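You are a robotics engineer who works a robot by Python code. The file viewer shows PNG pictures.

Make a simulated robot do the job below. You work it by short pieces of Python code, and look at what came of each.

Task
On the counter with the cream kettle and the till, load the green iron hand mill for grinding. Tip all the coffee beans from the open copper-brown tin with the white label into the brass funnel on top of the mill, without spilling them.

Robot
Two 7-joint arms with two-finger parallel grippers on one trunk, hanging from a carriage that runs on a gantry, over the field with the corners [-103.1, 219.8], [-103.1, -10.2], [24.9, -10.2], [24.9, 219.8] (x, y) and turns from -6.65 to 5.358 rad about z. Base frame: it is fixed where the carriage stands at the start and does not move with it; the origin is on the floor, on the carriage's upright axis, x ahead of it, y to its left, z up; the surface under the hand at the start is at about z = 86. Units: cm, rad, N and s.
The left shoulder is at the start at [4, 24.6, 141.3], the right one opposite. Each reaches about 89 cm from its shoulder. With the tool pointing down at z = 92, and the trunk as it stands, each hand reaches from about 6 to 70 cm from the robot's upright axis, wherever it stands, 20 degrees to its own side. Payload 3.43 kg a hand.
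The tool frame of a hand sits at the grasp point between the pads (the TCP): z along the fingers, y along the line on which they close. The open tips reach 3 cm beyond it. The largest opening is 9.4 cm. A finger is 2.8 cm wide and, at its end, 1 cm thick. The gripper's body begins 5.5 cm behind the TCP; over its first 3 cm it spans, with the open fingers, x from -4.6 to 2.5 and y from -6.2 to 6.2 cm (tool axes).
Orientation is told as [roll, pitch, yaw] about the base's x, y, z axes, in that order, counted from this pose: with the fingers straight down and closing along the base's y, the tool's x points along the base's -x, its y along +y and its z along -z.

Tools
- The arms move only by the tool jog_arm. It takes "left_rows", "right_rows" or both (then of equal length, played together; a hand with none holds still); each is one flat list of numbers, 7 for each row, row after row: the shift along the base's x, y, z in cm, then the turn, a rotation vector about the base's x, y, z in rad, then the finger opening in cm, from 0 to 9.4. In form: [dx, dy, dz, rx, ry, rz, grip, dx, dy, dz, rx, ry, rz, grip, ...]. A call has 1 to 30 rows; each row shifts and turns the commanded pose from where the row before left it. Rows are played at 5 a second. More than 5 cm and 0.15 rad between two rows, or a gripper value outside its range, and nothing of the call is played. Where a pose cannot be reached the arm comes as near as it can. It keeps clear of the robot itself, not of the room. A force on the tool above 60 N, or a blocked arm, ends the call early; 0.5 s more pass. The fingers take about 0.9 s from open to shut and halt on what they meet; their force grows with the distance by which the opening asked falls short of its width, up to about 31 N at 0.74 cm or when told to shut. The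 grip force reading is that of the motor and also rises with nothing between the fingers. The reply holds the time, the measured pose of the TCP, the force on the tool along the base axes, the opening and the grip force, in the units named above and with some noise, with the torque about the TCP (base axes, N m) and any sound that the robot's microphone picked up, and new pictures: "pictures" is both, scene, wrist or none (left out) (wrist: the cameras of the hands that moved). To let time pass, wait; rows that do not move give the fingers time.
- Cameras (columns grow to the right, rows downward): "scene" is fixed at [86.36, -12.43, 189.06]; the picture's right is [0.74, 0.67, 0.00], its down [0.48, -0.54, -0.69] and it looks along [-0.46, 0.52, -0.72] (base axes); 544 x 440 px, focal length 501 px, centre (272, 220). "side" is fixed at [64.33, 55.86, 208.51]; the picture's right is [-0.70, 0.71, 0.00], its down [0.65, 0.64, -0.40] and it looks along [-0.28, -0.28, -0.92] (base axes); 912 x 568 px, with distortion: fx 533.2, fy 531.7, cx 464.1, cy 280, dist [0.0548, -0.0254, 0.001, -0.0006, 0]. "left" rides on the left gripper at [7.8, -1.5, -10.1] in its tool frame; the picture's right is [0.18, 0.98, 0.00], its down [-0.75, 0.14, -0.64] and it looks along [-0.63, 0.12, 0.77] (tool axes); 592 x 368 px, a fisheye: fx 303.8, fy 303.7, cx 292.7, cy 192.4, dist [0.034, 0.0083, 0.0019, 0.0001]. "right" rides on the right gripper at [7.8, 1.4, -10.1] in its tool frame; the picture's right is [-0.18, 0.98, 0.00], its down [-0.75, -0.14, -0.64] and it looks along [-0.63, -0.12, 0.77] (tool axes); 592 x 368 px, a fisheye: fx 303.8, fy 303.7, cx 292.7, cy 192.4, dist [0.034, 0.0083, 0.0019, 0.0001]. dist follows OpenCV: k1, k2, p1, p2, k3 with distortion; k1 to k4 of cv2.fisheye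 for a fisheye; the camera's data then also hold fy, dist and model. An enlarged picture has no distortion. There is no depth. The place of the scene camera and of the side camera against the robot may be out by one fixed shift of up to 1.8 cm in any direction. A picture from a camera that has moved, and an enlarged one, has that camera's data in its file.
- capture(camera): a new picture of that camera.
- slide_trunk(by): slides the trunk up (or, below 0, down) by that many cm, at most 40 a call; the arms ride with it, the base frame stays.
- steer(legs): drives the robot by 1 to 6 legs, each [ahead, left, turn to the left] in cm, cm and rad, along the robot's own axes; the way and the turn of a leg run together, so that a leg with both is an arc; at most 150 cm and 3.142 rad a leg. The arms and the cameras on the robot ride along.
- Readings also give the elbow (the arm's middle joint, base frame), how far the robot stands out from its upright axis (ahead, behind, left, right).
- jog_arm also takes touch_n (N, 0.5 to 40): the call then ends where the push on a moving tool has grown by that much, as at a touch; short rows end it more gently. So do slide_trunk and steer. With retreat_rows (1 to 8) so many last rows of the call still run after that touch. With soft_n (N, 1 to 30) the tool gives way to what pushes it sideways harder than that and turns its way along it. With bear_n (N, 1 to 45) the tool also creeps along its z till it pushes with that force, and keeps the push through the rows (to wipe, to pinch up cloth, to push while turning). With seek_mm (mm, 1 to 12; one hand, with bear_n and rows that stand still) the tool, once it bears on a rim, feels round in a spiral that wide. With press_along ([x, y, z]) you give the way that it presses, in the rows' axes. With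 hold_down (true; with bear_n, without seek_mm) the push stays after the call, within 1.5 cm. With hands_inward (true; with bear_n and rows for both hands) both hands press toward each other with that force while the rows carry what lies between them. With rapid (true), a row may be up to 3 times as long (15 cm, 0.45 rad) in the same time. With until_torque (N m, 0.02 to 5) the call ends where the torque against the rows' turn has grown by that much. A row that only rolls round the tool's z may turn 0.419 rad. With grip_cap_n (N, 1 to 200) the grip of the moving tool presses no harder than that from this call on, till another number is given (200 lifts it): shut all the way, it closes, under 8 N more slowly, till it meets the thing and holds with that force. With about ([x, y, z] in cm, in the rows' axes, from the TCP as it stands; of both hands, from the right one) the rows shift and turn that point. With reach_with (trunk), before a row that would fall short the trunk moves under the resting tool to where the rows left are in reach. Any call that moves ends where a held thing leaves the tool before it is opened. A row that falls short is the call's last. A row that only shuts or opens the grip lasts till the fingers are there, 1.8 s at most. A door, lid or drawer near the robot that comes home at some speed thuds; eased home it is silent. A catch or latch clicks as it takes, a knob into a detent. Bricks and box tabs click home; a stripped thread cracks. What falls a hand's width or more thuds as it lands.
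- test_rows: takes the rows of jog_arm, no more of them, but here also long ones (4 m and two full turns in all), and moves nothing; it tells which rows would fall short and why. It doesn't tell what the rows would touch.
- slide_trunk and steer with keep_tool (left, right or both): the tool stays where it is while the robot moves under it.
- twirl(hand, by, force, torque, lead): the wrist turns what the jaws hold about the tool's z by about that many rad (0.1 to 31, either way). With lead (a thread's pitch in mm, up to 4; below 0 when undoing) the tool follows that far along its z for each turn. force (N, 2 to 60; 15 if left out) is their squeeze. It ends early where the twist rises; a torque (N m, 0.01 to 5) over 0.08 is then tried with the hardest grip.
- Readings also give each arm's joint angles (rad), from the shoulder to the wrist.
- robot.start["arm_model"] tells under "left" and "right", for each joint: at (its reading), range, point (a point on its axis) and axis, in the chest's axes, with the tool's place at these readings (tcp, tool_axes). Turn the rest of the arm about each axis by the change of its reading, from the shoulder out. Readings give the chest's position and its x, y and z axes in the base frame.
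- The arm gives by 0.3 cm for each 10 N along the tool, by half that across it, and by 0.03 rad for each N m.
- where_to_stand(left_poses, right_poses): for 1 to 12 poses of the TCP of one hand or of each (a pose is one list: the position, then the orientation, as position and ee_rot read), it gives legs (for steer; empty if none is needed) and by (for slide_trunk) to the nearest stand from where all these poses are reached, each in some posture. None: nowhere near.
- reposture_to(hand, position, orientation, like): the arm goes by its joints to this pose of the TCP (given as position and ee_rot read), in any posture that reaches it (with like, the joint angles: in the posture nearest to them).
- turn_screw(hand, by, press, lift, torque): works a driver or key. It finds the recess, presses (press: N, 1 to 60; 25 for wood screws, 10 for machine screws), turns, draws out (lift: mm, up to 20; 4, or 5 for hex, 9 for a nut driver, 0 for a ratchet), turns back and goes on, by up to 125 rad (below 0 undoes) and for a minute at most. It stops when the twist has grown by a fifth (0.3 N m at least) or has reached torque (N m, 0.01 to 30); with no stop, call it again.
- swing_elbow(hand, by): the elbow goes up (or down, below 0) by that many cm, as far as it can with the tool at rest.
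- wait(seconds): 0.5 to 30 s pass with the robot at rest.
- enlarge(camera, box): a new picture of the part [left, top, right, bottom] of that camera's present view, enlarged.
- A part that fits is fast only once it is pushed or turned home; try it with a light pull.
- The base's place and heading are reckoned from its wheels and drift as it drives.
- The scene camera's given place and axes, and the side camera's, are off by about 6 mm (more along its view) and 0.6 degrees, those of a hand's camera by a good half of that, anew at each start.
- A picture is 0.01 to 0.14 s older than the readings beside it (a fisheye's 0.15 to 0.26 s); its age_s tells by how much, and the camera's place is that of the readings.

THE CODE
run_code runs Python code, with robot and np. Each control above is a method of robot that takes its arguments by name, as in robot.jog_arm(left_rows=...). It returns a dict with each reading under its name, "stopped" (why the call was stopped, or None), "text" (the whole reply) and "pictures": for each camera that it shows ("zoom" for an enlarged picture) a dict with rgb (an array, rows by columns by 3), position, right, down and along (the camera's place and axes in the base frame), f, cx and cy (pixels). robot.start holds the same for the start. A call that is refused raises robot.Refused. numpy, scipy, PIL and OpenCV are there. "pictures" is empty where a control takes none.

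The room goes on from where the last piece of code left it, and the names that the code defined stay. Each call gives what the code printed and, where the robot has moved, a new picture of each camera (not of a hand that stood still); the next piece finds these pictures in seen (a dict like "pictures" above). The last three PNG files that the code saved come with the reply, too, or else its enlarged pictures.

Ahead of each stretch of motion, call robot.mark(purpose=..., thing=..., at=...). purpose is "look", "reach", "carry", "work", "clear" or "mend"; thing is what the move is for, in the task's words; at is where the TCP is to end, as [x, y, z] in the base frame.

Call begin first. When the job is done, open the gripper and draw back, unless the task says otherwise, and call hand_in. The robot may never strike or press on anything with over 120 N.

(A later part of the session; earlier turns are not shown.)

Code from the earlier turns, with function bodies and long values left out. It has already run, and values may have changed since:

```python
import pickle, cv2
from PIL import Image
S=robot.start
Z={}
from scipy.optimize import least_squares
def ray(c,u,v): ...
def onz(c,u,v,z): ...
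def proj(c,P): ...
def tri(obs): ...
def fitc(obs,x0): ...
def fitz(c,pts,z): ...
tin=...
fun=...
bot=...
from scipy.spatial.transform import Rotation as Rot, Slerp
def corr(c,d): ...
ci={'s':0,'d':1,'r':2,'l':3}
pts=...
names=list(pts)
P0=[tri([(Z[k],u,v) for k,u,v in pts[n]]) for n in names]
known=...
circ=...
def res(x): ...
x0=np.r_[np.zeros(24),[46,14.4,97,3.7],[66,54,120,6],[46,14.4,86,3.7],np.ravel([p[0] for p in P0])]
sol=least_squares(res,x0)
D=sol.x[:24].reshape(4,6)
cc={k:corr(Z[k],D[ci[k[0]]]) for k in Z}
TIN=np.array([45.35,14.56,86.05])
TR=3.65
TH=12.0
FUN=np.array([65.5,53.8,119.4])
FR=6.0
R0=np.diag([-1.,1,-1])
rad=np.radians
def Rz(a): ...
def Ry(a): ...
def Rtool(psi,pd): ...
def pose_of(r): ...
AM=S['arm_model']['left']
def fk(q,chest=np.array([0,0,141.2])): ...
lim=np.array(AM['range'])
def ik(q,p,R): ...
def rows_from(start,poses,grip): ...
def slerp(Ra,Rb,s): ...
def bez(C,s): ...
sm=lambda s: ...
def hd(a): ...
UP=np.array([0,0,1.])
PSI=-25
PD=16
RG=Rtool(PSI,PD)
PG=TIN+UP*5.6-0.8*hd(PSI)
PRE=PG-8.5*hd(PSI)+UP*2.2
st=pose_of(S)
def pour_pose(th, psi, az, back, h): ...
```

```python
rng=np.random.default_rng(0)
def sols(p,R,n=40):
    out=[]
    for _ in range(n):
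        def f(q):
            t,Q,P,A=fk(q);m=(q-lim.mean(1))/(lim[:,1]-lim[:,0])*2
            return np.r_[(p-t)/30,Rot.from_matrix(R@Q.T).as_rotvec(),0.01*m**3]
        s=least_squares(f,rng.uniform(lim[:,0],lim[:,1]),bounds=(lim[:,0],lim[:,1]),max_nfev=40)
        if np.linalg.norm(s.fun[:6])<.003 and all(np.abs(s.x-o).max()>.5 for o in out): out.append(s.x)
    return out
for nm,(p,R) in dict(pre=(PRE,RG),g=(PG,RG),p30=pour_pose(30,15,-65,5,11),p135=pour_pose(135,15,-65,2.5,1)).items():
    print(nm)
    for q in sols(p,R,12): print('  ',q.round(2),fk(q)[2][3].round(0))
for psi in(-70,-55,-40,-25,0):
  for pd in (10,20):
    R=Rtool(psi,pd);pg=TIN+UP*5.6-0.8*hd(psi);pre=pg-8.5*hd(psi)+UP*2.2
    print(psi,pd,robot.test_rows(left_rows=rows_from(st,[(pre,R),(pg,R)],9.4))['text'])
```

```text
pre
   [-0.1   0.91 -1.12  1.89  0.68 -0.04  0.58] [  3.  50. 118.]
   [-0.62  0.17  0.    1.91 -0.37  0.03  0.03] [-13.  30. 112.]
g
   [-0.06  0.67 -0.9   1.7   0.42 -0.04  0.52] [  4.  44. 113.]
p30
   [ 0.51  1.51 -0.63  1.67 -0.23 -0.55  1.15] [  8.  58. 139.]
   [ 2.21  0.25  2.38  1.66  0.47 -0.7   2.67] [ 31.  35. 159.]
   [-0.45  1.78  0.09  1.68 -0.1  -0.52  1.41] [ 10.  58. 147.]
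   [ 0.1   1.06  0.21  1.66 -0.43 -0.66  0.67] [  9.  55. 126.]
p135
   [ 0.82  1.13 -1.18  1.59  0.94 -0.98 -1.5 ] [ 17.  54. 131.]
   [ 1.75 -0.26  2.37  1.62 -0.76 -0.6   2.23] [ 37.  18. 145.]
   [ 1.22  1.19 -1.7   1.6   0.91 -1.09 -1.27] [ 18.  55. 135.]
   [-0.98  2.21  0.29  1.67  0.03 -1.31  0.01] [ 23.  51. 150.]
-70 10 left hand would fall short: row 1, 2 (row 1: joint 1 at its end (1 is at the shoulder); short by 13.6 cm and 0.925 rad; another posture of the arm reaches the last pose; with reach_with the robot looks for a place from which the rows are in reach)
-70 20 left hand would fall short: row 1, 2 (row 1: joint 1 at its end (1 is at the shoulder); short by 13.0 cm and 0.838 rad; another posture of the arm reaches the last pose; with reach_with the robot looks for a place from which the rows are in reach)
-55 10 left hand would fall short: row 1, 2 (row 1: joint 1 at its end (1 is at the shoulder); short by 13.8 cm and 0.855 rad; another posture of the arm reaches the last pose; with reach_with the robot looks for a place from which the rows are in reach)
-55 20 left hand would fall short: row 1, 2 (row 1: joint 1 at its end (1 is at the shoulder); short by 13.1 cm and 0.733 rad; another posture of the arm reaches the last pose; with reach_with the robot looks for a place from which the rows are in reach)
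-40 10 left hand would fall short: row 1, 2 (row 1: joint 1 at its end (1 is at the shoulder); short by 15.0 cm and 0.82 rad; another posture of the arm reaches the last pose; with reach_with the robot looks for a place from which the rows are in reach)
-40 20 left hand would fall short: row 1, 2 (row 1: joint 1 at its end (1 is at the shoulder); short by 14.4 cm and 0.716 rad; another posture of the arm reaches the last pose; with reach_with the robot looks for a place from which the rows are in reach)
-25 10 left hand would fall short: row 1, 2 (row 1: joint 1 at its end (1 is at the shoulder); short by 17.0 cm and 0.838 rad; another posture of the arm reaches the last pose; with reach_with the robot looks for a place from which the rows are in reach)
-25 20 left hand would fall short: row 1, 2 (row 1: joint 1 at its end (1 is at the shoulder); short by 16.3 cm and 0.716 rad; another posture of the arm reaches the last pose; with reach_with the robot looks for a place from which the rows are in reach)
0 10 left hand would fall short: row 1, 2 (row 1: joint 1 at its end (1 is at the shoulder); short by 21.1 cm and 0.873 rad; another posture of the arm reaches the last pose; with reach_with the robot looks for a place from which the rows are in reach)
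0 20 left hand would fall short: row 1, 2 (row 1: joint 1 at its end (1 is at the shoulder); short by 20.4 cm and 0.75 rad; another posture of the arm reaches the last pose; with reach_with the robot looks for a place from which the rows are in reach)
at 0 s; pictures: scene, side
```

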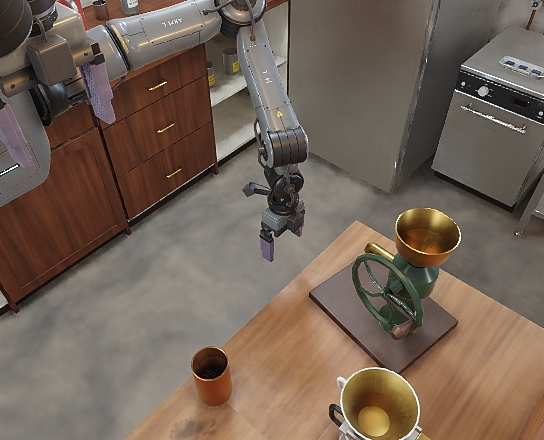

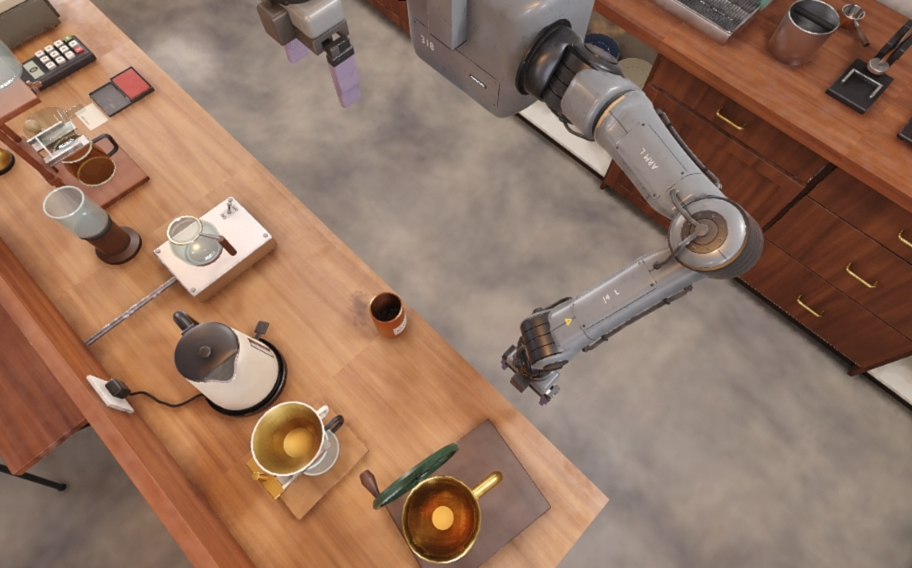

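```python
def box(x,y,z,d=.7):
    g=[np.linspace(a,b,max(2,int((b-a)/d)+1)) for a,b in(x,y,z)]
    return np.stack(np.meshgrid(*g),-1).reshape(-1,3)
def hand_pts(w):
    h=w/2
    return dict(f=np.vstack([box((-1.4,1.4),(h,h+1),(0,3)),box((-1.4,1.4),(-h-1,-h),(0,3)),box((-1.6,1.6),(h,h+1.6),(-6,0)),box((-1.6,1.6),(-h-1.6,-h),(-6,0))]),
     body=np.vstack([box((-2.5,2.5),(-5.5,5.5),(-11.5,-5.5)),box((-4.6,-2.5),(-1.8,1.8),(-10,-5.5)),box((-4,4),(-4,4),(-22,-11.5),1.5)]),
     cam=box((6.3,10.5),(-3.6,.4),(-13,-8.8)))
HP=np.vstack(list(hand_pts(9.4).values()))
def d_tin(W):
    r=np.hypot(*(W[:,:2]-TIN[:2]).T)-TR;z=W[:,2]-(TIN[2]+TH)
    return np.where((r>0)&(z>0),np.hypot(r,z),np.maximum(r,z)).min()
def d_counter(W):
    a=38.8-W[:,0];z=W[:,2]-86.05
    return np.where((a>0)&(z>0),np.hypot(a,z),np.maximum(a,z)).min()
PRE=PG-12*hd(PSI)+UP*3.5
print(PRE,Rot.from_matrix(RG@R0.T).as_euler('xyz'))
for like in ([-0.1,0.91,-1.12,1.89,0.68,-0.04,0.58],[-0.35,0.65,-0.7,1.9,0.3,0,0.4],[-0.55,0.4,-0.3,1.9,0,0,0.2]):
    q1,e=ik(like,PRE,RG);print(q1.round(2),e)
    for s in np.linspace(0,1,11):
        q=np.array(AM['at'])*(1-s)+q1*s;t,R,P,A=fk(q);W=HP@R.T+t
        print('  ',t.round(1),R[:,2].round(2),'elbow',P[3].round(0),'tin',d_tin(W).round(1),'counter',d_counter(W).round(1))
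```

```text
[33.749 19.97  95.15 ] [-0.    -1.292 -0.436]
[-0.17  0.99 -1.13  1.97  0.75 -0.02  0.56] 3.2718855660162686e-05
   [35.6 47.6 99.9] [ 0.  0. -1.] elbow [ 16.  56. 146.] tin 24.3 counter 11.0
   [34.5 47.5 98. ] [ 0.09 -0.1  -0.99] elbow [ 13.  57. 145.] tin 24.6 counter 8.9
   [33.6 46.6 96.2] [ 0.18 -0.19 -0.97] elbow [ 10.  58. 143.] tin 24.2 counter 7.1
   [33.  44.9 94.5] [ 0.29 -0.26 -0.92] elbow [  8.  58. 141.] tin 22.8 counter 5.6
   [32.6 42.5 93.2] [ 0.39 -0.33 -0.86] elbow [  6.  58. 138.] tin 20.9 counter 4.5
   [32.5 39.5 92.2] [ 0.5  -0.38 -0.78] elbow [  4.  58. 135.] tin 18.4 counter 3.7
   [32.7 36.  91.7] [ 0.6  -0.42 -0.68] elbow [  2.  57. 132.] tin 15.5 counter 3.2
   [33.  32.2 91.8] [ 0.68 -0.44 -0.58] elbow [  1.  56. 129.] tin 12.6 counter 2.9
   [33.3 28.1 92.4] [ 0.76 -0.44 -0.48] elbow [  1.  55. 126.] tin 9.9 counter 3.3
   [33.6 24.  93.5] [ 0.82 -0.43 -0.37] elbow [  1.  53. 123.] tin 7.8 counter 4.8
   [33.7 20.  95.2] [ 0.87 -0.41 -0.28] elbow [  2.  51. 120.] tin 7.0 counter 6.9
[-0.52  0.81 -0.62  1.99  0.42  0.06  0.41] 1.372960177376831e-06
   [35.6 47.6 99.9] [ 0.  0. -1.] elbow [ 16.  56. 146.] tin 24.3 counter 11.0
   [34.1 46.9 97.9] [ 0.07 -0.11 -0.99] elbow [ 13.  57. 144.] tin 24.3 counter 8.8
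   [32.9 45.6 96. ] [ 0.15 -0.21 -0.97] elbow [ 10.  58. 142.] tin 23.6 counter 7.0
   [31.9 43.6 94.4] [ 0.24 -0.3  -0.92] elbow [  7.  58. 139.] tin 22.2 counter 5.7
   [31.4 41.  93. ] [ 0.34 -0.38 -0.86] elbow [  4.  58. 137.] tin 20.4 counter 4.8
   [31.1 38.  92.1] [ 0.45 -0.44 -0.78] elbow [  1.  58. 134.] tin 18.2 counter 4.2
   [31.2 34.7 91.7] [ 0.55 -0.47 -0.69] elbow [ -1.  57. 131.] tin 15.7 counter 3.9
   [31.6 31.1 91.8] [ 0.64 -0.49 -0.59] elbow [ -3.  55. 128.] tin 13.2 counter 3.8
   [32.2 27.4 92.4] [ 0.73 -0.48 -0.48] elbow [ -4.  53. 124.] tin 10.7 counter 3.7
   [33.  23.6 93.5] [ 0.81 -0.45 -0.38] elbow [ -5.  51. 121.] tin 8.5 counter 4.8
   [33.7 20.  95.2] [ 0.87 -0.41 -0.28] elbow [ -6.  48. 118.] tin 7.0 counter 6.9
[-0.7   0.5  -0.23  2.    0.    0.09  0.23] 5.677210292721457e-07
   [35.6 47.6 99.9] [ 0.  0. -1.] elbow [ 16.  56. 146.] tin 24.3 counter 11.0
   [33.5 46.7 97.8] [ 0.05 -0.12 -0.99] elbow [ 12.  58. 143.] tin 24.3 counter 8.9
   [31.8 45.2 95.9] [ 0.12 -0.23 -0.96] elbow [  8.  58. 141.] tin 23.7 counter 7.4
   [30.5 43.  94.2] [ 0.21 -0.33 -0.92] elbow [  4.  58. 138.] tin 22.5 counter 6.6
   [29.6 40.3 92.9] [ 0.3  -0.42 -0.86] elbow [  1.  58. 134.] tin 20.9 counter 6.0
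   [29.2 37.1 91.9] [ 0.4  -0.48 -0.78] elbow [ -3.  56. 131.] tin 18.9 counter 5.5
   [29.4 33.7 91.5] [ 0.51 -0.52 -0.69] elbow [ -6.  54. 128.] tin 16.7 counter 5.1
   [29.9 30.2 91.6] [ 0.61 -0.53 -0.59] elbow [ -8.  52. 124.] tin 14.3 counter 4.8
   [30.9 26.6 92.2] [ 0.71 -0.51 -0.48] elbow [-10.  48. 121.] tin 11.7 counter 4.4
   [32.2 23.2 93.4] [ 0.8  -0.47 -0.38] elbow [-12.  45. 119.] tin 9.2 counter 4.9
   [33.7 20.  95.2] [ 0.87 -0.41 -0.28] elbow [-13.  40. 116.] tin 7.0 counter 6.9
at 0 s; pictures: none, as the robot has not moved
```

```python
PRE=PG-12*hd(PSI)+UP*4.0
robot.mark(purpose='reach',thing='open copper-brown tin with the white label',at=PRE.tolist())
r=robot.reposture_to(hand='left',position=PRE.tolist(),orientation=Rot.from_matrix(RG@R0.T).as_euler('xyz').tolist(),like=[-0.45,0.75,-0.62,1.99,0.40,0.06,0.41])
print(r['text'])
```

```text
time: 2.9
left_position: [33.72, 20.02, 95.78]
left_ee_rot: [0.001, -1.288, -0.44]
left_contact_force: [0.6, -0.3, 0.3]
left_torque: [0.0, 0.01, -0.02]
left_gripper_width: 9.42
left_grip_force: 0.0
left_joint angles: [-0.52, 0.826, -0.621, 2.014, 0.419, 0.042, 0.419]
left_elbow: [-5.94, 48.77, 118.85]
right_position: [38.65, 5.86, 157.08]
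right_ee_rot: [-0.002, 0.0, 0.0]
right_contact_force: [-0.4, 0.2, -0.5]
right_torque: [-0.01, -0.02, 0.01]
right_gripper_width: 9.38
right_grip_force: 0.1
right_joint angles: [2.562, -0.07, -2.196, 1.091, 1.428, 1.998, -0.85]
right_elbow: [23.99, -19.93, 168.27]
trunk travel left (down, up): [-56.6, 21.5]
robot x, y, heading: [-0.09, -0.12, 0.003]
stands out: [49.7, 13.4, 56.7, 31.2]
chest position: [0.01, 0.11, 141.24]
chest axes: [[1.0, 0.0, 0.0], [0.0, 1.0, 0.0001], [0.0, -0.0001, 1.0]]
at 3 s; pictures: scene, left, side
```

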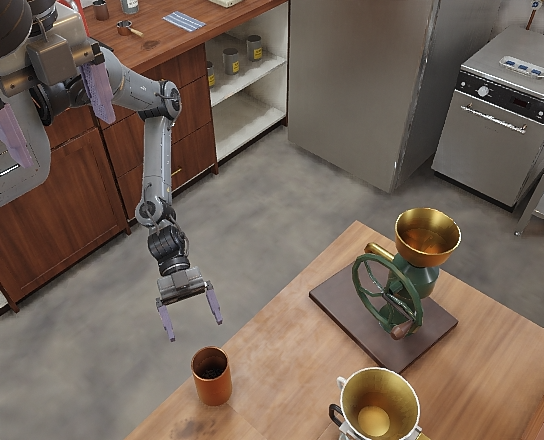

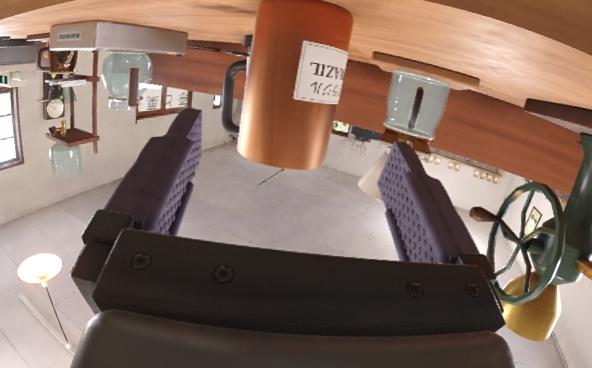

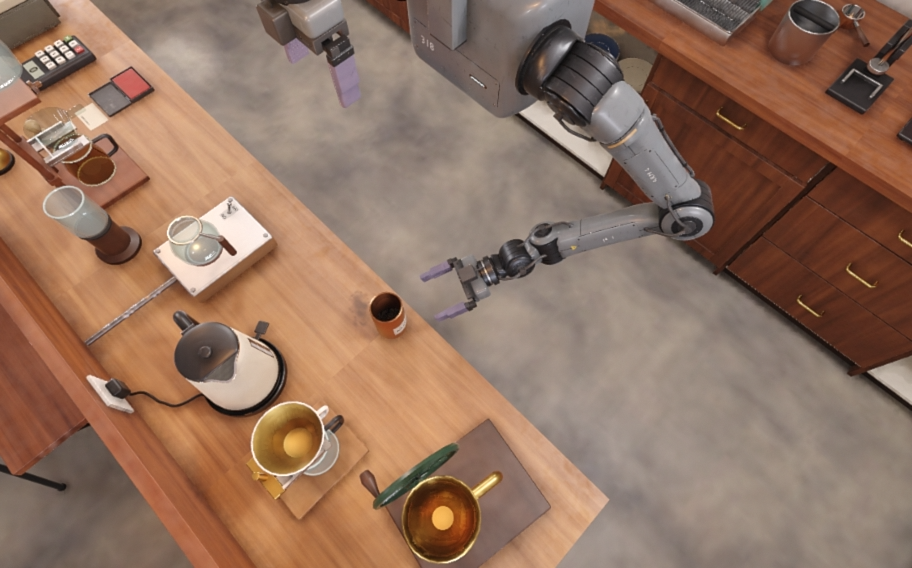

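```python
def circle(c,r,R=np.eye(3),n=36):
    a=np.linspace(0,2*np.pi,n,endpoint=False);return np.array(c)+np.stack([r*np.cos(a),r*np.sin(a),0*a],1)@R.T
def overlay(c,sets,name):
    im=np.ascontiguousarray(c['rgb']).copy()
    for P,col in sets:
        for u,v in proj(c,P):
            if abs(u)<5000 and abs(v)<5000: cv2.circle(im,(int(round(u)),int(round(v))),1,col,-1)
    Image.fromarray(im).save(name)
p,R=pose_of(r)
tips=np.array([[x,y,3] for x in(-1.4,1.4) for y in(-5.7,-4.7,4.7,5.7)])@R.T+p
sets=[(circle(TIN,TR),(0,255,0)),(circle(TIN+UP*TH,TR),(0,255,0)),(tips,(255,0,0)),(circle(FUN,FR),(0,255,255))]
a=robot.enlarge(camera='side',box=[355,240,495,345])['pictures']['zoom'];overlay(corr(a,D[1]),sets,'a.png')
b=robot.enlarge(camera='scene',box=[130,270,270,415])['pictures']['zoom'];overlay(corr(b,D[0]),sets,'b.png')
c=robot.enlarge(camera='left',box=[170,0,430,200])['pictures']['zoom'];overlay(c,sets,'c.png')
Z['l2_fun']=robot.enlarge(camera='left',box=[480,260,585,355])['pictures']['zoom']
```

```text
at 3 s; pictures: a.png, b.png, c.png
```

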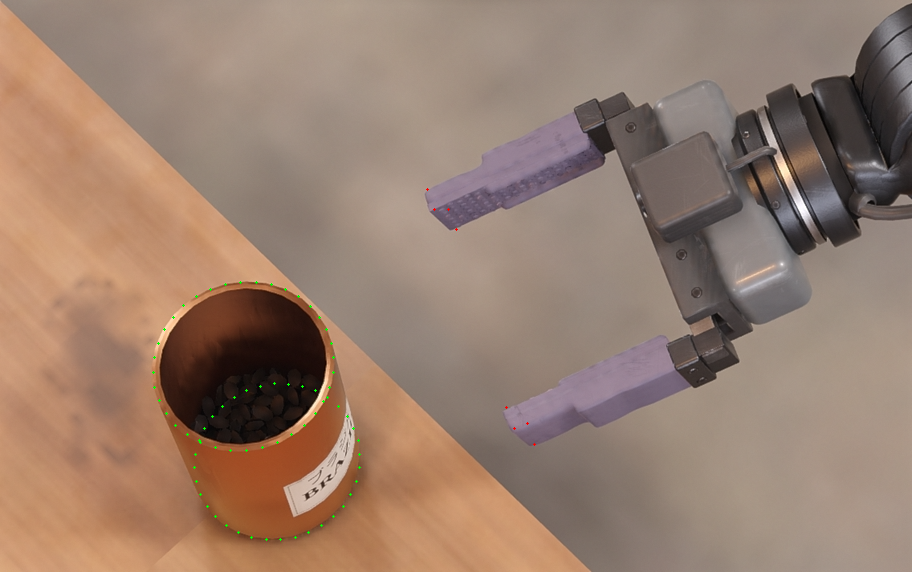

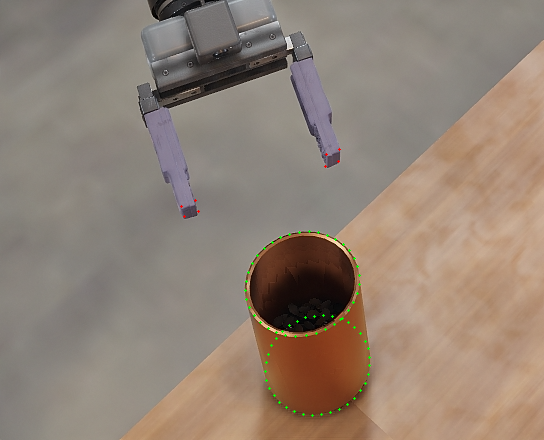

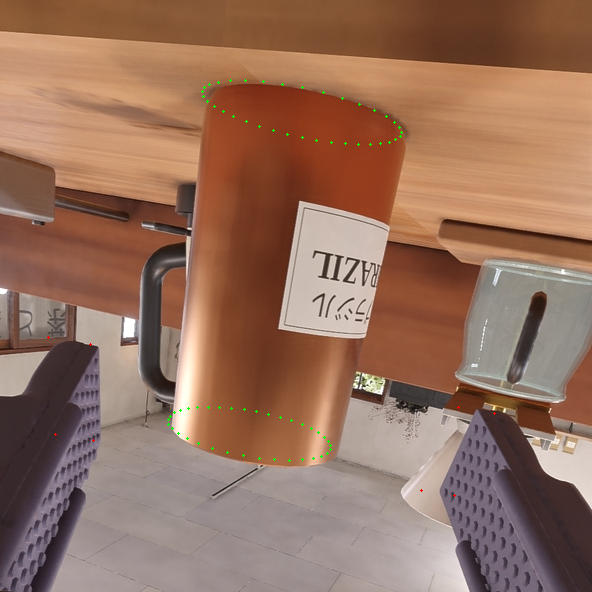

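```python
from scipy.interpolate import PchipInterpolator as PC
PG=TIN+UP*5.3-0.8*hd(PSI)
cmd=(PRE.copy(),RG.copy())
app=[(bez([PRE,PG-6*hd(PSI)+UP*.6,PG],sm(s)),RG) for s in np.linspace(0,1,10)[1:]]
PP,AZ=14,-62
ths=[0,20,45,70,90,105,120,145]
fb=PC(ths,[9,7.6,5.3,3.0,2.3,2.1,2.0,1.8]);fh=PC(ths,[8,7,5.2,3.4,1.7,0.6,0.0,0.0])
pp=lambda th:pour_pose(th,PP,AZ,float(fb(th)),float(fh(th)))
def tin_pts():
    W=np.vstack([circle(TIN+UP*z,TR) for z in np.linspace(0,TH,25)]);return (W-PG)@RG
wd=hd(-10)
a_=np.linspace(0,2*np.pi,60)
def mill_pts():
    return np.vstack([circle(FUN-UP*d,rr,n=72) for d,rr in((0,6),(0,5.7),(1.5,5.8),(3,5.6),(5,5),(9,5.5),(12,5.5),(15,5.5))]+[np.array([64.2,45.6,106.6])+9.3*(np.outer(np.cos(a_),wd)+np.outer(np.sin(a_),UP)),np.linspace([52.5,56.1,104.8],[60,54.8,107],12)])
from scipy.spatial import cKDTree
MT=cKDTree(mill_pts());HC=np.vstack(list(hand_pts(7.3).values()));TP=tin_pts()
clr=lambda p,R:(MT.query(TP@R.T+p)[0].min().round(1),MT.query(HC@R.T+p)[0].min().round(1))
def carry_path(n=28,th1=55):
    pe,Re=pp(th1);out=[]
    for s in np.linspace(0,1,n+1)[1:]:
        u=sm(s)
        p=bez([PG,PG+UP*22,[42,36,126],[47,63,128],pe],u)
        psi=PSI+(PP-PSI)*sm((u-.08)/.8);th=th1*np.clip((u-.6)/.4,0,1)**2
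        out.append((p,Rot.from_rotvec(np.cross(UP,hd(AZ+psi-PP))*rad(th)).as_matrix()@Rz(psi-PSI)@RG))
    return out
car=carry_path()
for p,R in car: print(p.round(1),clr(p,R))
rw=np.array(rows_from((PG,RG),car,0)).reshape(-1,7);print(np.linalg.norm(rw[:,:3],axis=1).max(),np.linalg.norm(rw[:,3:6],axis=1).max())
for th in(55,70,80,90,100,110,120,130,145):print(th,pp(th)[0].round(1),clr(*pp(th)))
key=[app[4],app[-1]]+car[2::2]+[pp(t) for t in(55,70,90,105,120,135,145)]
print(robot.test_rows(left_rows=rows_from(cmd,key,9.4))['text'])
print([(d_tin(HP@R.T+p).round(1),d_counter(HP@R.T+p).round(1)) for p,R in app])
```

```text
[44.6 14.9 91.7] (np.float64(30.8), np.float64(29.2))
[44.6 14.9 92.6] (np.float64(30.7), np.float64(29.1))
[44.6 15.  94.1] (np.float64(30.5), np.float64(28.7))
[44.6 15.3 96.1] (np.float64(30.1), np.float64(28.2))
[44.5 15.8 98.4] (np.float64(29.6), np.float64(27.6))
[ 44.5  16.6 101. ] (np.float64(28.9), np.float64(26.8))
[ 44.4  17.7 103.7] (np.float64(27.8), np.float64(25.9))
[ 44.3  19.4 106.6] (np.float64(26.2), np.float64(24.6))
[ 44.2  21.5 109.4] (np.float64(24.3), np.float64(22.7))
[ 44.2  24.  112.1] (np.float64(21.9), np.float64(20.6))
[ 44.3  27.  114.7] (np.float64(19.2), np.float64(18.2))
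[ 44.4  30.4 117.1] (np.float64(16.3), np.float64(15.6))
[ 44.7  34.1 119.2] (np.float64(13.5), np.float64(13.4))
[ 45.1  37.9 121. ] (np.float64(11.1), np.float64(12.0))
[ 45.7  41.8 122.5] (np.float64(9.3), np.float64(11.8))
[ 46.5  45.6 123.6] (np.float64(8.5), np.float64(11.2))
[ 47.5  49.3 124.5] (np.float64(8.1), np.float64(10.4))
[ 48.6  52.6 125. ] (np.float64(6.6), np.float64(9.1))
[ 49.9  55.6 125.3] (np.float64(5.8), np.float64(7.2))
[ 51.2  58.  125.3] (np.float64(5.5), np.float64(5.7))
[ 52.6  60.  125.1] (np.float64(5.4), np.float64(4.8))
[ 54.   61.6 124.9] (np.float64(5.3), np.float64(4.1))
[ 55.4  62.6 124.5] (np.float64(5.0), np.float64(3.5))
[ 56.6  63.3 124.1] (np.float64(4.4), np.float64(2.9))
[ 57.7  63.7 123.8] (np.float64(3.8), np.float64(2.6))
[ 58.5  63.9 123.5] (np.float64(3.3), np.float64(2.3))
[ 59.   64.  123.3] (np.float64(2.8), np.float64(2.0))
[ 59.2  64.  123.2] (np.float64(2.7), np.float64(1.9))
4.263308794350058 0.12119826026302248
55 [ 59.2  64.  123.2] (np.float64(2.7), np.float64(1.9))
70 [ 59.8  62.8 124.1] (np.float64(2.2), np.float64(1.6))
80 [ 60.2  62.1 124.6] (np.float64(1.9), np.float64(1.6))
90 [ 60.6  61.4 124.9] (np.float64(1.7), np.float64(1.7))
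100 [ 61.   60.6 125.3] (np.float64(1.5), np.float64(1.7))
110 [ 61.5  59.7 125.6] (np.float64(1.6), np.float64(1.8))
120 [ 62.1  58.6 126.1] (np.float64(1.9), np.float64(1.9))
130 [ 62.7  57.5 126.7] (np.float64(2.4), np.float64(2.4))
145 [ 63.6  55.6 127.1] (np.float64(2.7), np.float64(2.3))
every row is in reach
[(np.float64(6.6), np.float64(7.2)), (np.float64(5.6), np.float64(6.5)), (np.float64(4.3), np.float64(5.7)), (np.float64(2.9), np.float64(4.9)), (np.float64(1.7), np.float64(4.2)), (np.float64(1.1), np.float64(3.6)), (np.float64(1.1), np.float64(3.3)), (np.float64(1.1), np.float64(3.2)), (np.float64(1.1), np.float64(3.1))]
at 3 s; pictures: scene, side
```

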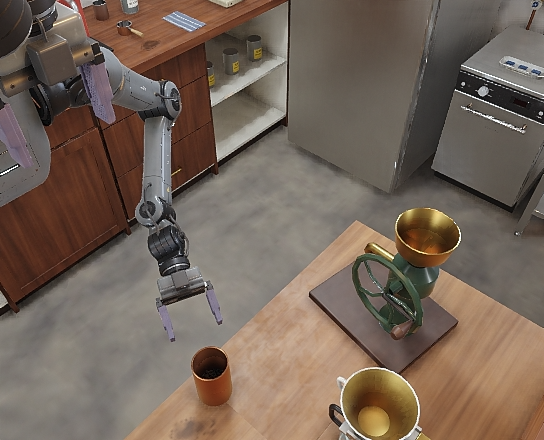

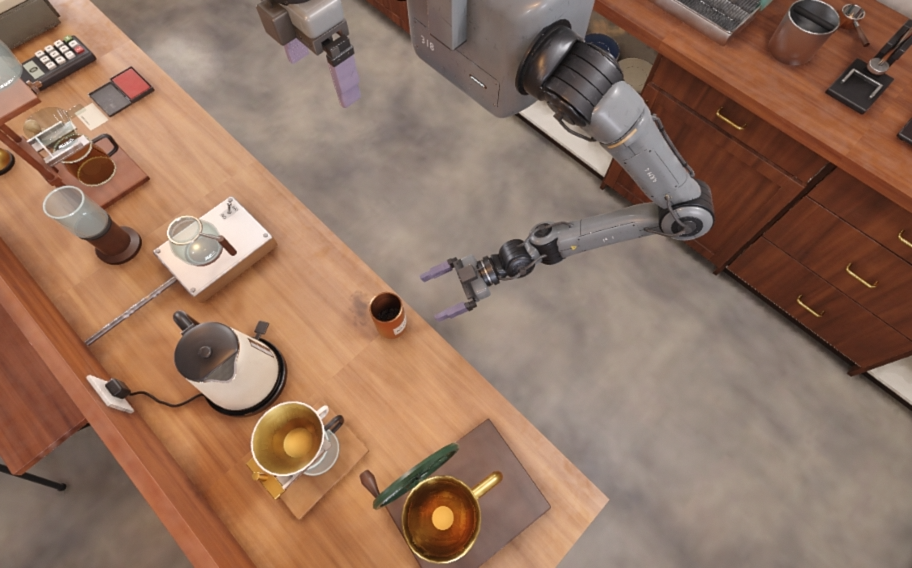

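```python
def show(r):
    print('\n'.join(l for l in r['text'].split('\n') if not l.startswith(('right_','chest axes','stands'))))
def go(poses,grip,**k):
    global cmd,r
    r=robot.jog_arm(left_rows=rows_from(cmd,poses,grip),**k)
    p,R=pose_of(r)
    print('stopped:',r['stopped'],'| err',(p-poses[-1][0]).round(2),Rot.from_matrix(R@poses[-1][1].T).as_rotvec().round(3))
    cmd=(poses[-1][0].copy(),poses[-1][1].copy()) if r['stopped'] is None else (p,R)
    return r['stopped'] is None and np.linalg.norm(p-poses[-1][0])<.6
robot.mark(purpose='reach',thing='open copper-brown tin with the white label',at=PG.tolist())
ok=go(app,9.4);show(r)
if ok and np.linalg.norm(r['left_contact_force'])<4:
    go([cmd],0,grip_cap_n=24);show(r)
```

```text
stopped: None | err [ 0.1   0.13 -0.11] [ 0.     0.002 -0.007]
time: 5.0
left_position: [44.72, 15.03, 91.24]
left_ee_rot: [-0.002, -1.29, -0.441]
left_contact_force: [0.0, 0.0, 0.4]
left_torque: [-0.04, -0.01, 0.0]
left_gripper_width: 9.42
left_grip_force: 0.0
left_joint angles: [-0.18, 0.571, -0.674, 1.702, 0.25, -0.002, 0.41]
left_elbow: [1.03, 41.2, 111.27]
left joints allow a turn about the tool's z of: [3.84, -3.142]
trunk travel left (down, up): [-56.6, 21.5]
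robot x, y, heading: [-0.09, -0.12, 0.003]
chest position: [0.02, 0.1, 141.24]
stopped: None | err [ 0.07  0.13 -0.1 ] [ 0.     0.003 -0.009]
time: 6.7
left_position: [44.69, 15.03, 91.25]
left_ee_rot: [-0.003, -1.289, -0.442]
left_contact_force: [0.3, 0.0, 0.4]
left_mean force: [0.05, -0.05, -0.08]
left_torque: [-0.05, 0.0, -0.02]
left_gripper_width: 7.54
left_grip_force: 22.0
left_joint angles: [-0.18, 0.571, -0.674, 1.702, 0.248, -0.003, 0.41]
left_elbow: [1.03, 41.2, 111.27]
left joints allow a turn about the tool's z of: [3.84, -3.142]
trunk travel left (down, up): [-56.6, 21.5]
robot x, y, heading: [-0.09, -0.12, 0.003]
chest position: [0.01, 0.1, 141.24]
at 7 s; pictures: scene, left, side
```

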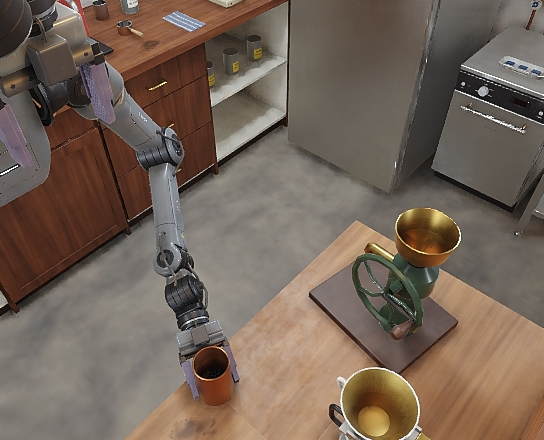

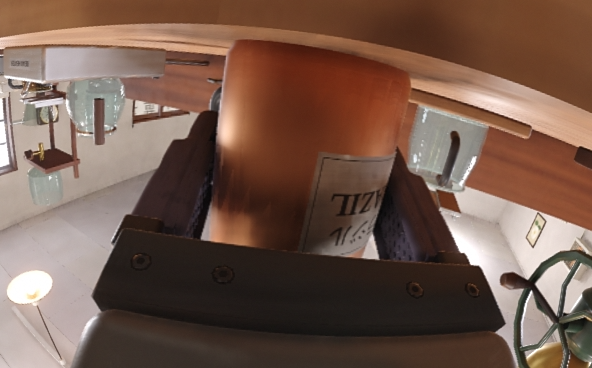

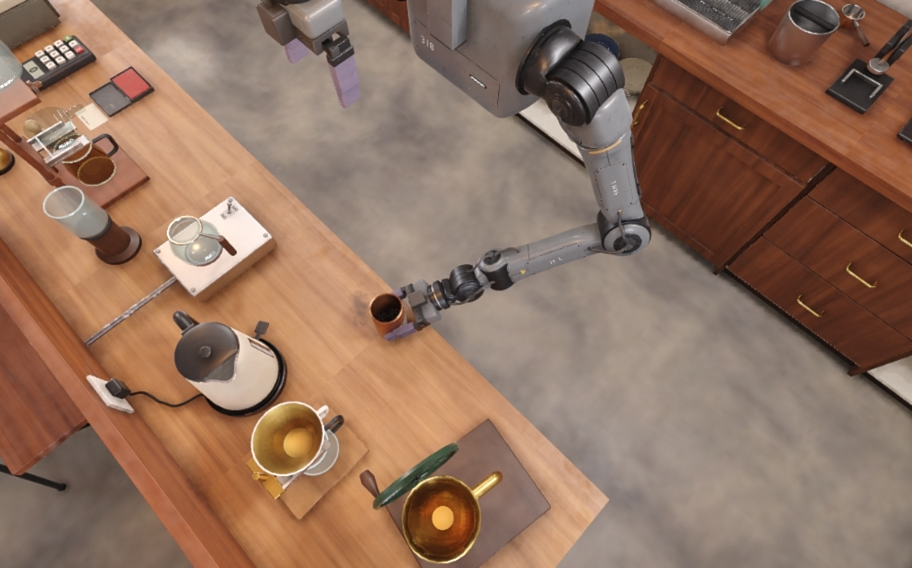

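```python
pg_m,Rg_m=pose_of(r);left_grasp=seen['left']['rgb'].copy()
def tin_sets(p,R):
    T=lambda W:((W-pg_m)@Rg_m)@R.T+p
    return [(T(circle(TIN,TR)),(0,255,0)),(T(circle(TIN+UP*TH,TR)),(0,255,0)),(circle(FUN,FR),(0,255,255))]
sets=tin_sets(pg_m,Rg_m)
a=robot.enlarge(camera='side',box=[345,272,455,352])['pictures']['zoom'];overlay(corr(a,D[1]),sets,'a.png')
b=robot.enlarge(camera='scene',box=[160,315,265,420])['pictures']['zoom'];overlay(corr(b,D[0]),sets,'b.png')
car=carry_path(30,45)
print([clr(*x) for x in car[-8:]])
print(robot.test_rows(left_rows=rows_from(cmd,car,0))['text'])
```

```text
[(np.float64(5.5), np.float64(4.5)), (np.float64(5.3), np.float64(4.0)), (np.float64(5.0), np.float64(3.5)), (np.float64(4.6), np.float64(3.0)), (np.float64(4.1), np.float64(2.8)), (np.float64(3.6), np.float64(2.6)), (np.float64(3.3), np.float64(2.3)), (np.float64(3.2), np.float64(2.2))]
every row is in reach
at 7 s; pictures: scene, side, a.png, b.png
```

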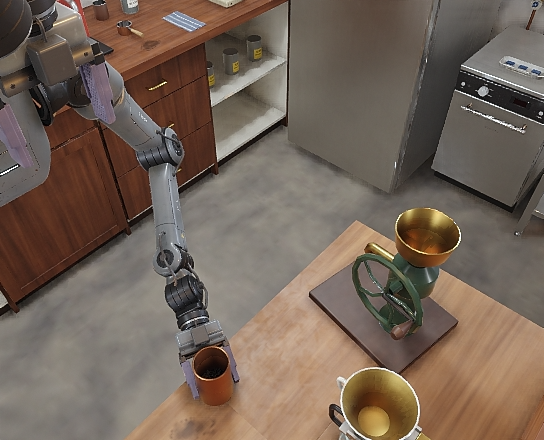

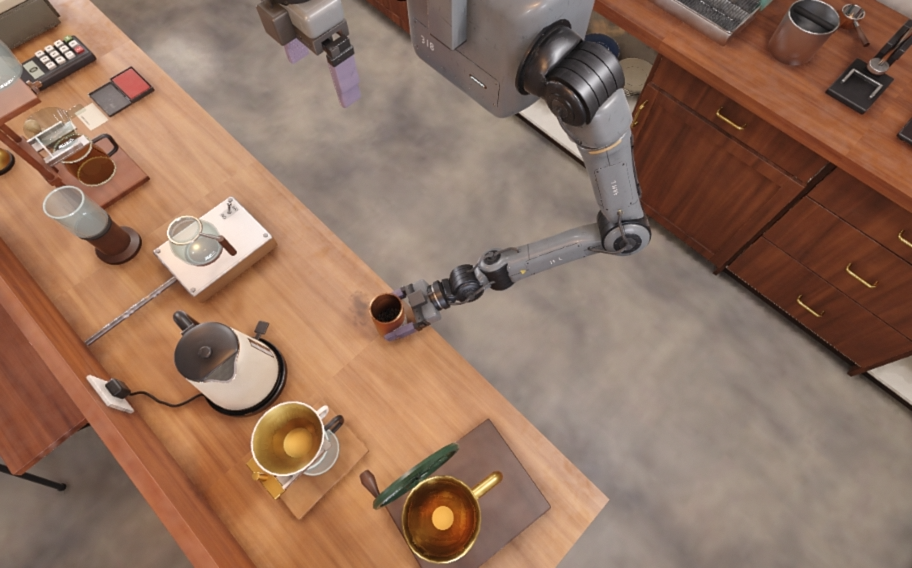

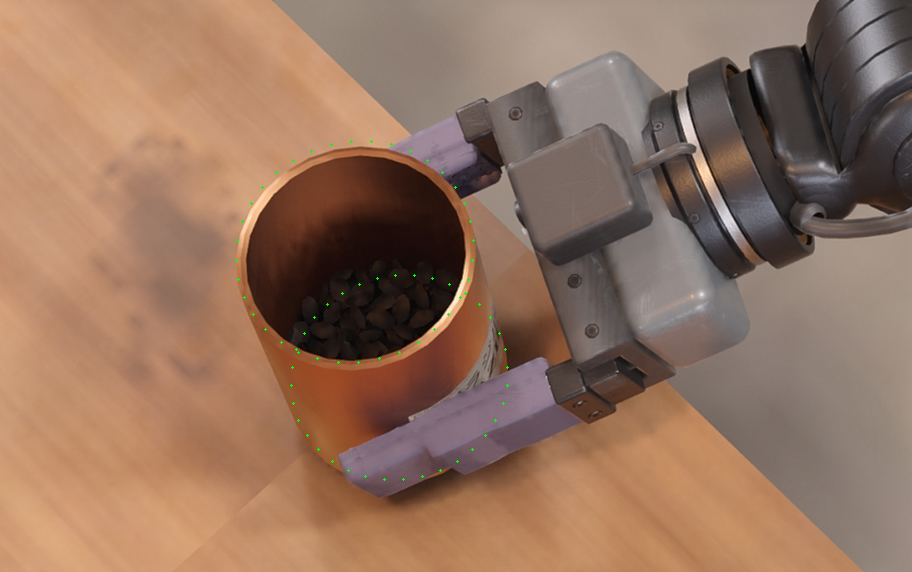

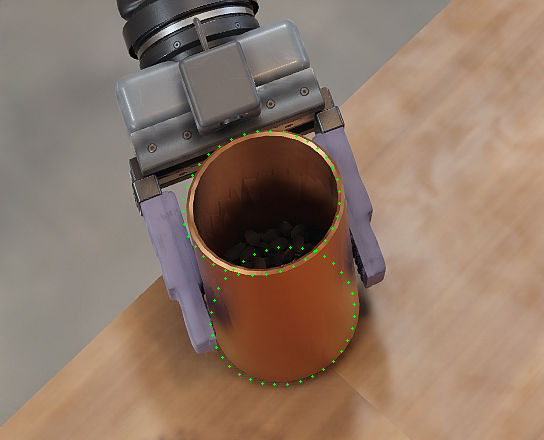

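```python
fh=PC(ths,[8.5,7.6,6.0,3.8,2.0,0.9,0.2,0.0])
car=carry_path(30,45)
robot.mark(purpose='carry',thing='tin of coffee beans, to the brass funnel of the mill',at=car[-1][0].tolist())
ok=go(car,0);show(r)
def views(zl=False):
    global a,b,c
    sets=tin_sets(*pose_of(r))
    a=robot.enlarge(camera='side',box=[390,455,560,568])['pictures']['zoom'];overlay(corr(a,D[1]),sets,'a.png')
    b=robot.enlarge(camera='scene',box=[360,135,490,275])['pictures']['zoom'];overlay(corr(b,D[0]),sets,'b.png')
    c=robot.enlarge(camera='right',box=[485,70,590,180])['pictures']['zoom'];overlay(corr(c,D[2]),sets,'c.png')
views()
```

```text
stopped: None | err [0.1  0.07 0.02] [0.    0.001 0.   ]
time: 13.1
left_position: [58.93, 64.77, 123.4]
left_ee_rot: [1.088, -0.684, -0.729]
left_contact_force: [-0.4, 0.4, -2.2]
left_torque: [-0.03, 0.02, 0.0]
left_gripper_width: 7.51
left_grip_force: 20.6
left_joint angles: [-0.801, 1.686, 0.48, 1.672, -0.166, -0.625, 1.089]
left_elbow: [9.49, 58.5, 143.0]
left joints allow a turn about the tool's z of: [5.061, -1.92]
trunk travel left (down, up): [-56.6, 21.5]
robot x, y, heading: [-0.09, -0.12, 0.003]
chest position: [0.01, 0.09, 141.27]
at 14 s; pictures: scene, left, side, a.png, b.png, c.png
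```

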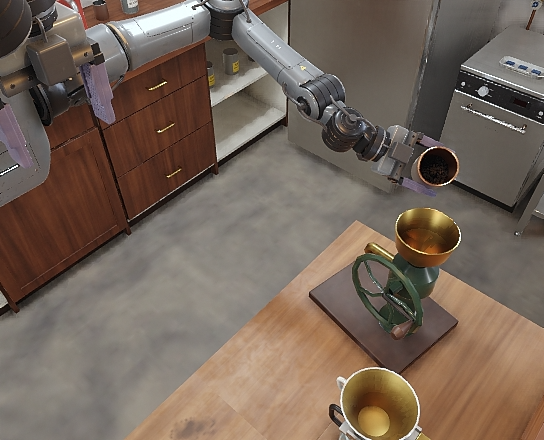

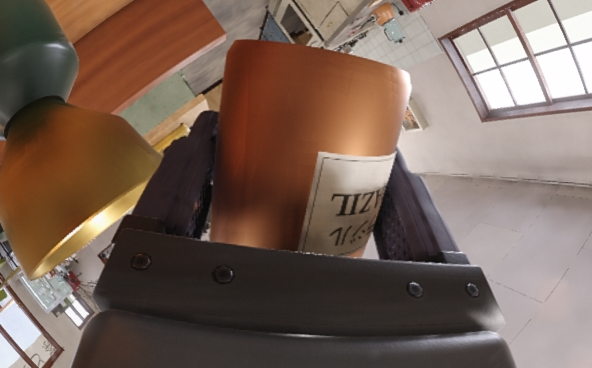

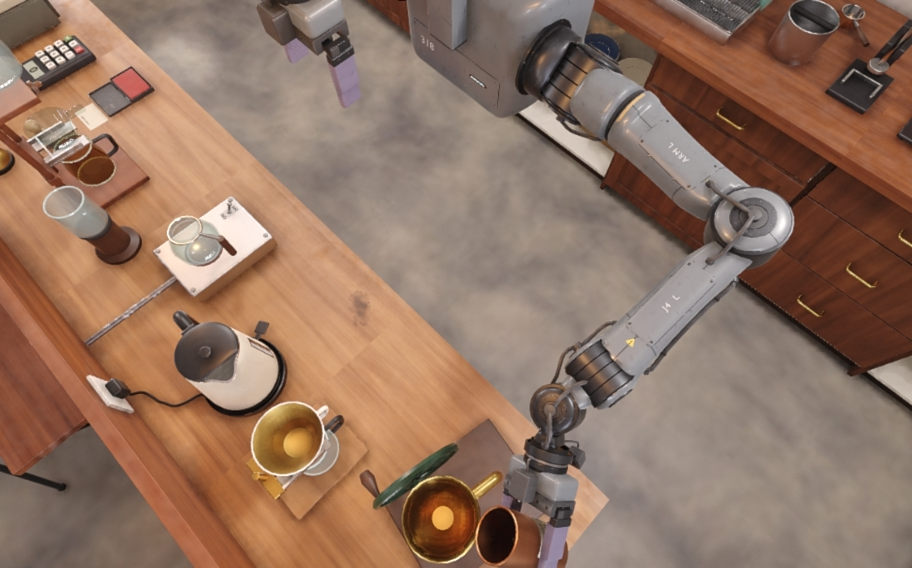

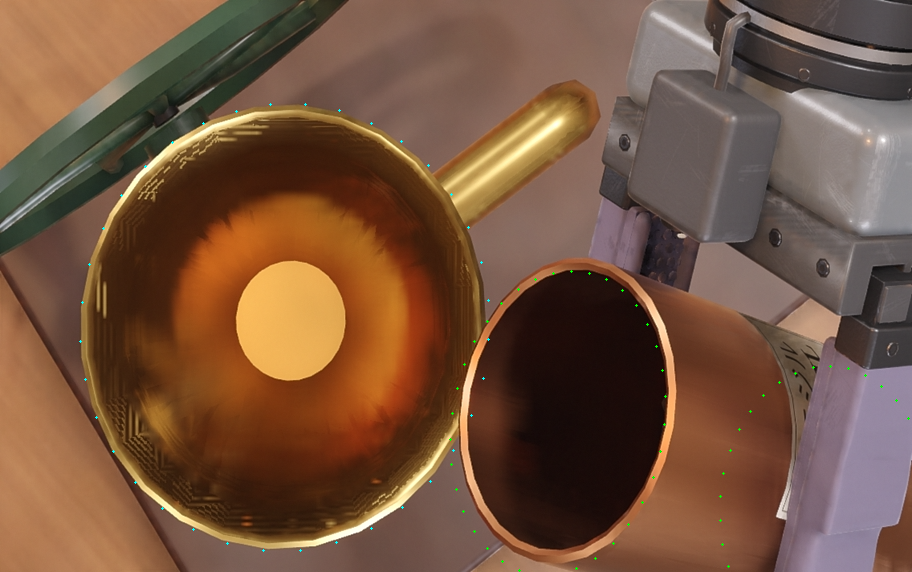

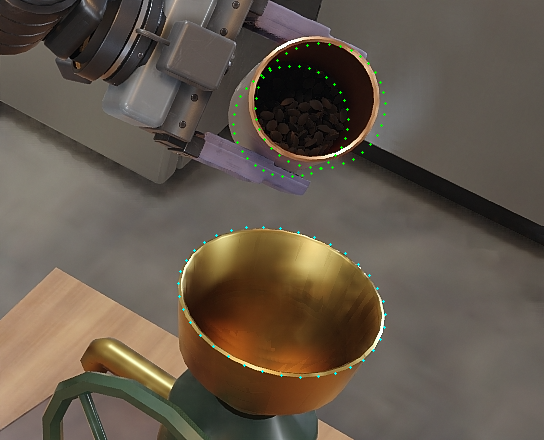

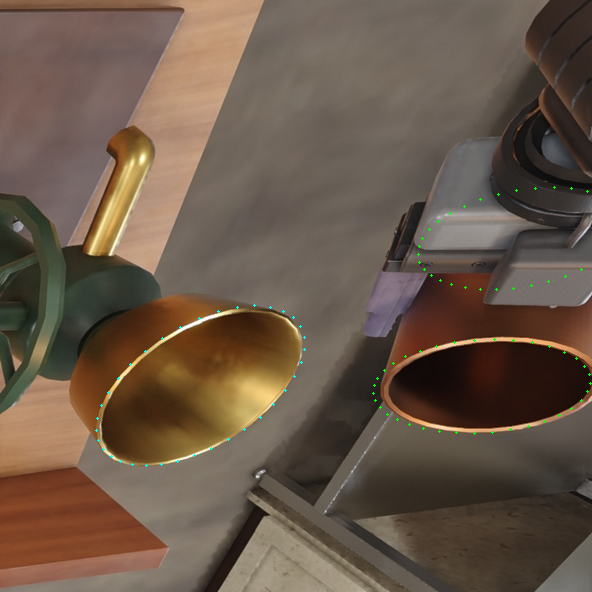

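```python
p,R=pose_of(r)
pred=((TIN+UP*TH-pg_m)@Rg_m)@R.T+p
m,e=tri([(corr(a,D[1]),568,410),(corr(b,D[0]),314.5,99),(corr(c,D[2]),488,385)])
print(pred,m,e,m-pred)
off=m-pred
Wm=((TIN+UP*TH-PG)@RG)@cmd[1].T+cmd[0];print('vs commanded',m-Wm)
l=robot.enlarge(camera='left',box=[0,80,230,300])['pictures']['zoom']
overlay(l,[(circle(FUN,FR,n=90),(0,255,255)),(circle(FUN-off,FR,n=90),(255,0,0))],'l.png')
```

```text
[ 61.94   60.655 127.972] [ 61.551  60.732 128.305] [0.02, 0.08, 0.07] [-0.389  0.077  0.333]
vs commanded [-0.249 -0.026  0.324]
at 14 s; pictures: l.png
```

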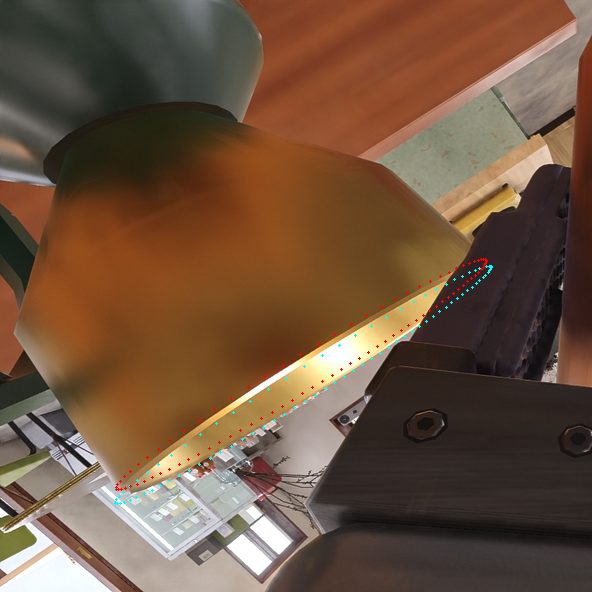

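```python
FUNV=FUN.copy();FUN=np.array([65.8,53.78,119.1])
def tin_sets(p,R):
    T=lambda W:((W-pg_m)@Rg_m)@R.T+p+off
    return [(T(circle(TIN+UP*TH,TR)),(0,255,0)),(circle(FUNV,FR),(0,255,255))]
fh=PC(ths,[8.5,7.6,6.2,3.7,1.8,0.6,-0.1,-0.3])
t1=list(PC([0,2,8,14,30],[45,50,74,86,104])(np.arange(1,31)))
p1=[pp(t) for t in t1]
print([(int(t),*map(float,clr(*pp(t)))) for t in(55,65,75,85,95,105,115,125,135,145)])
tt=robot.test_rows(left_rows=rows_from(cmd,[pp(t) for t in np.arange(50,146,5)],0))['text'];print(tt)
if 'every row' in tt:
    robot.mark(purpose='work',thing='tip the coffee beans from the tin into the brass funnel',at=pp(140)[0].tolist())
    ok=go(p1,0);show(r);views()
```

```text
[(55, 3.0, 1.9), (65, 2.4, 1.5), (75, 1.9, 1.4), (85, 1.6, 1.4), (95, 1.4, 1.4), (105, 1.3, 1.4), (115, 1.4, 1.4), (125, 1.8, 1.6), (135, 2.3, 1.8), (145, 2.1, 1.7)]
every row is in reach
stopped: None | err [ 0.14  0.01 -0.04] [-0.002 -0.001 -0.002]
time: 20.5
left_position: [61.65, 60.21, 125.07]
left_ee_rot: [1.403, 0.3, -0.8]
left_contact_force: [0.5, 0.1, -2.0]
left_torque: [0.0, 0.04, -0.03]
left_gripper_width: 7.51
left_grip_force: 21.2
left_joint angles: [-0.97, 2.119, 0.457, 1.655, -0.478, -1.108, 0.791]
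left_elbow: [21.04, 52.78, 149.55]
left joints allow a turn about the tool's z of: [4.363, -2.618]
trunk travel left (down, up): [-56.6, 21.5]
robot x, y, heading: [-0.09, -0.12, 0.003]
chest position: [-0.0, 0.09, 141.27]
at 21 s; pictures: scene, left, side, a.png, b.png, c.png
```

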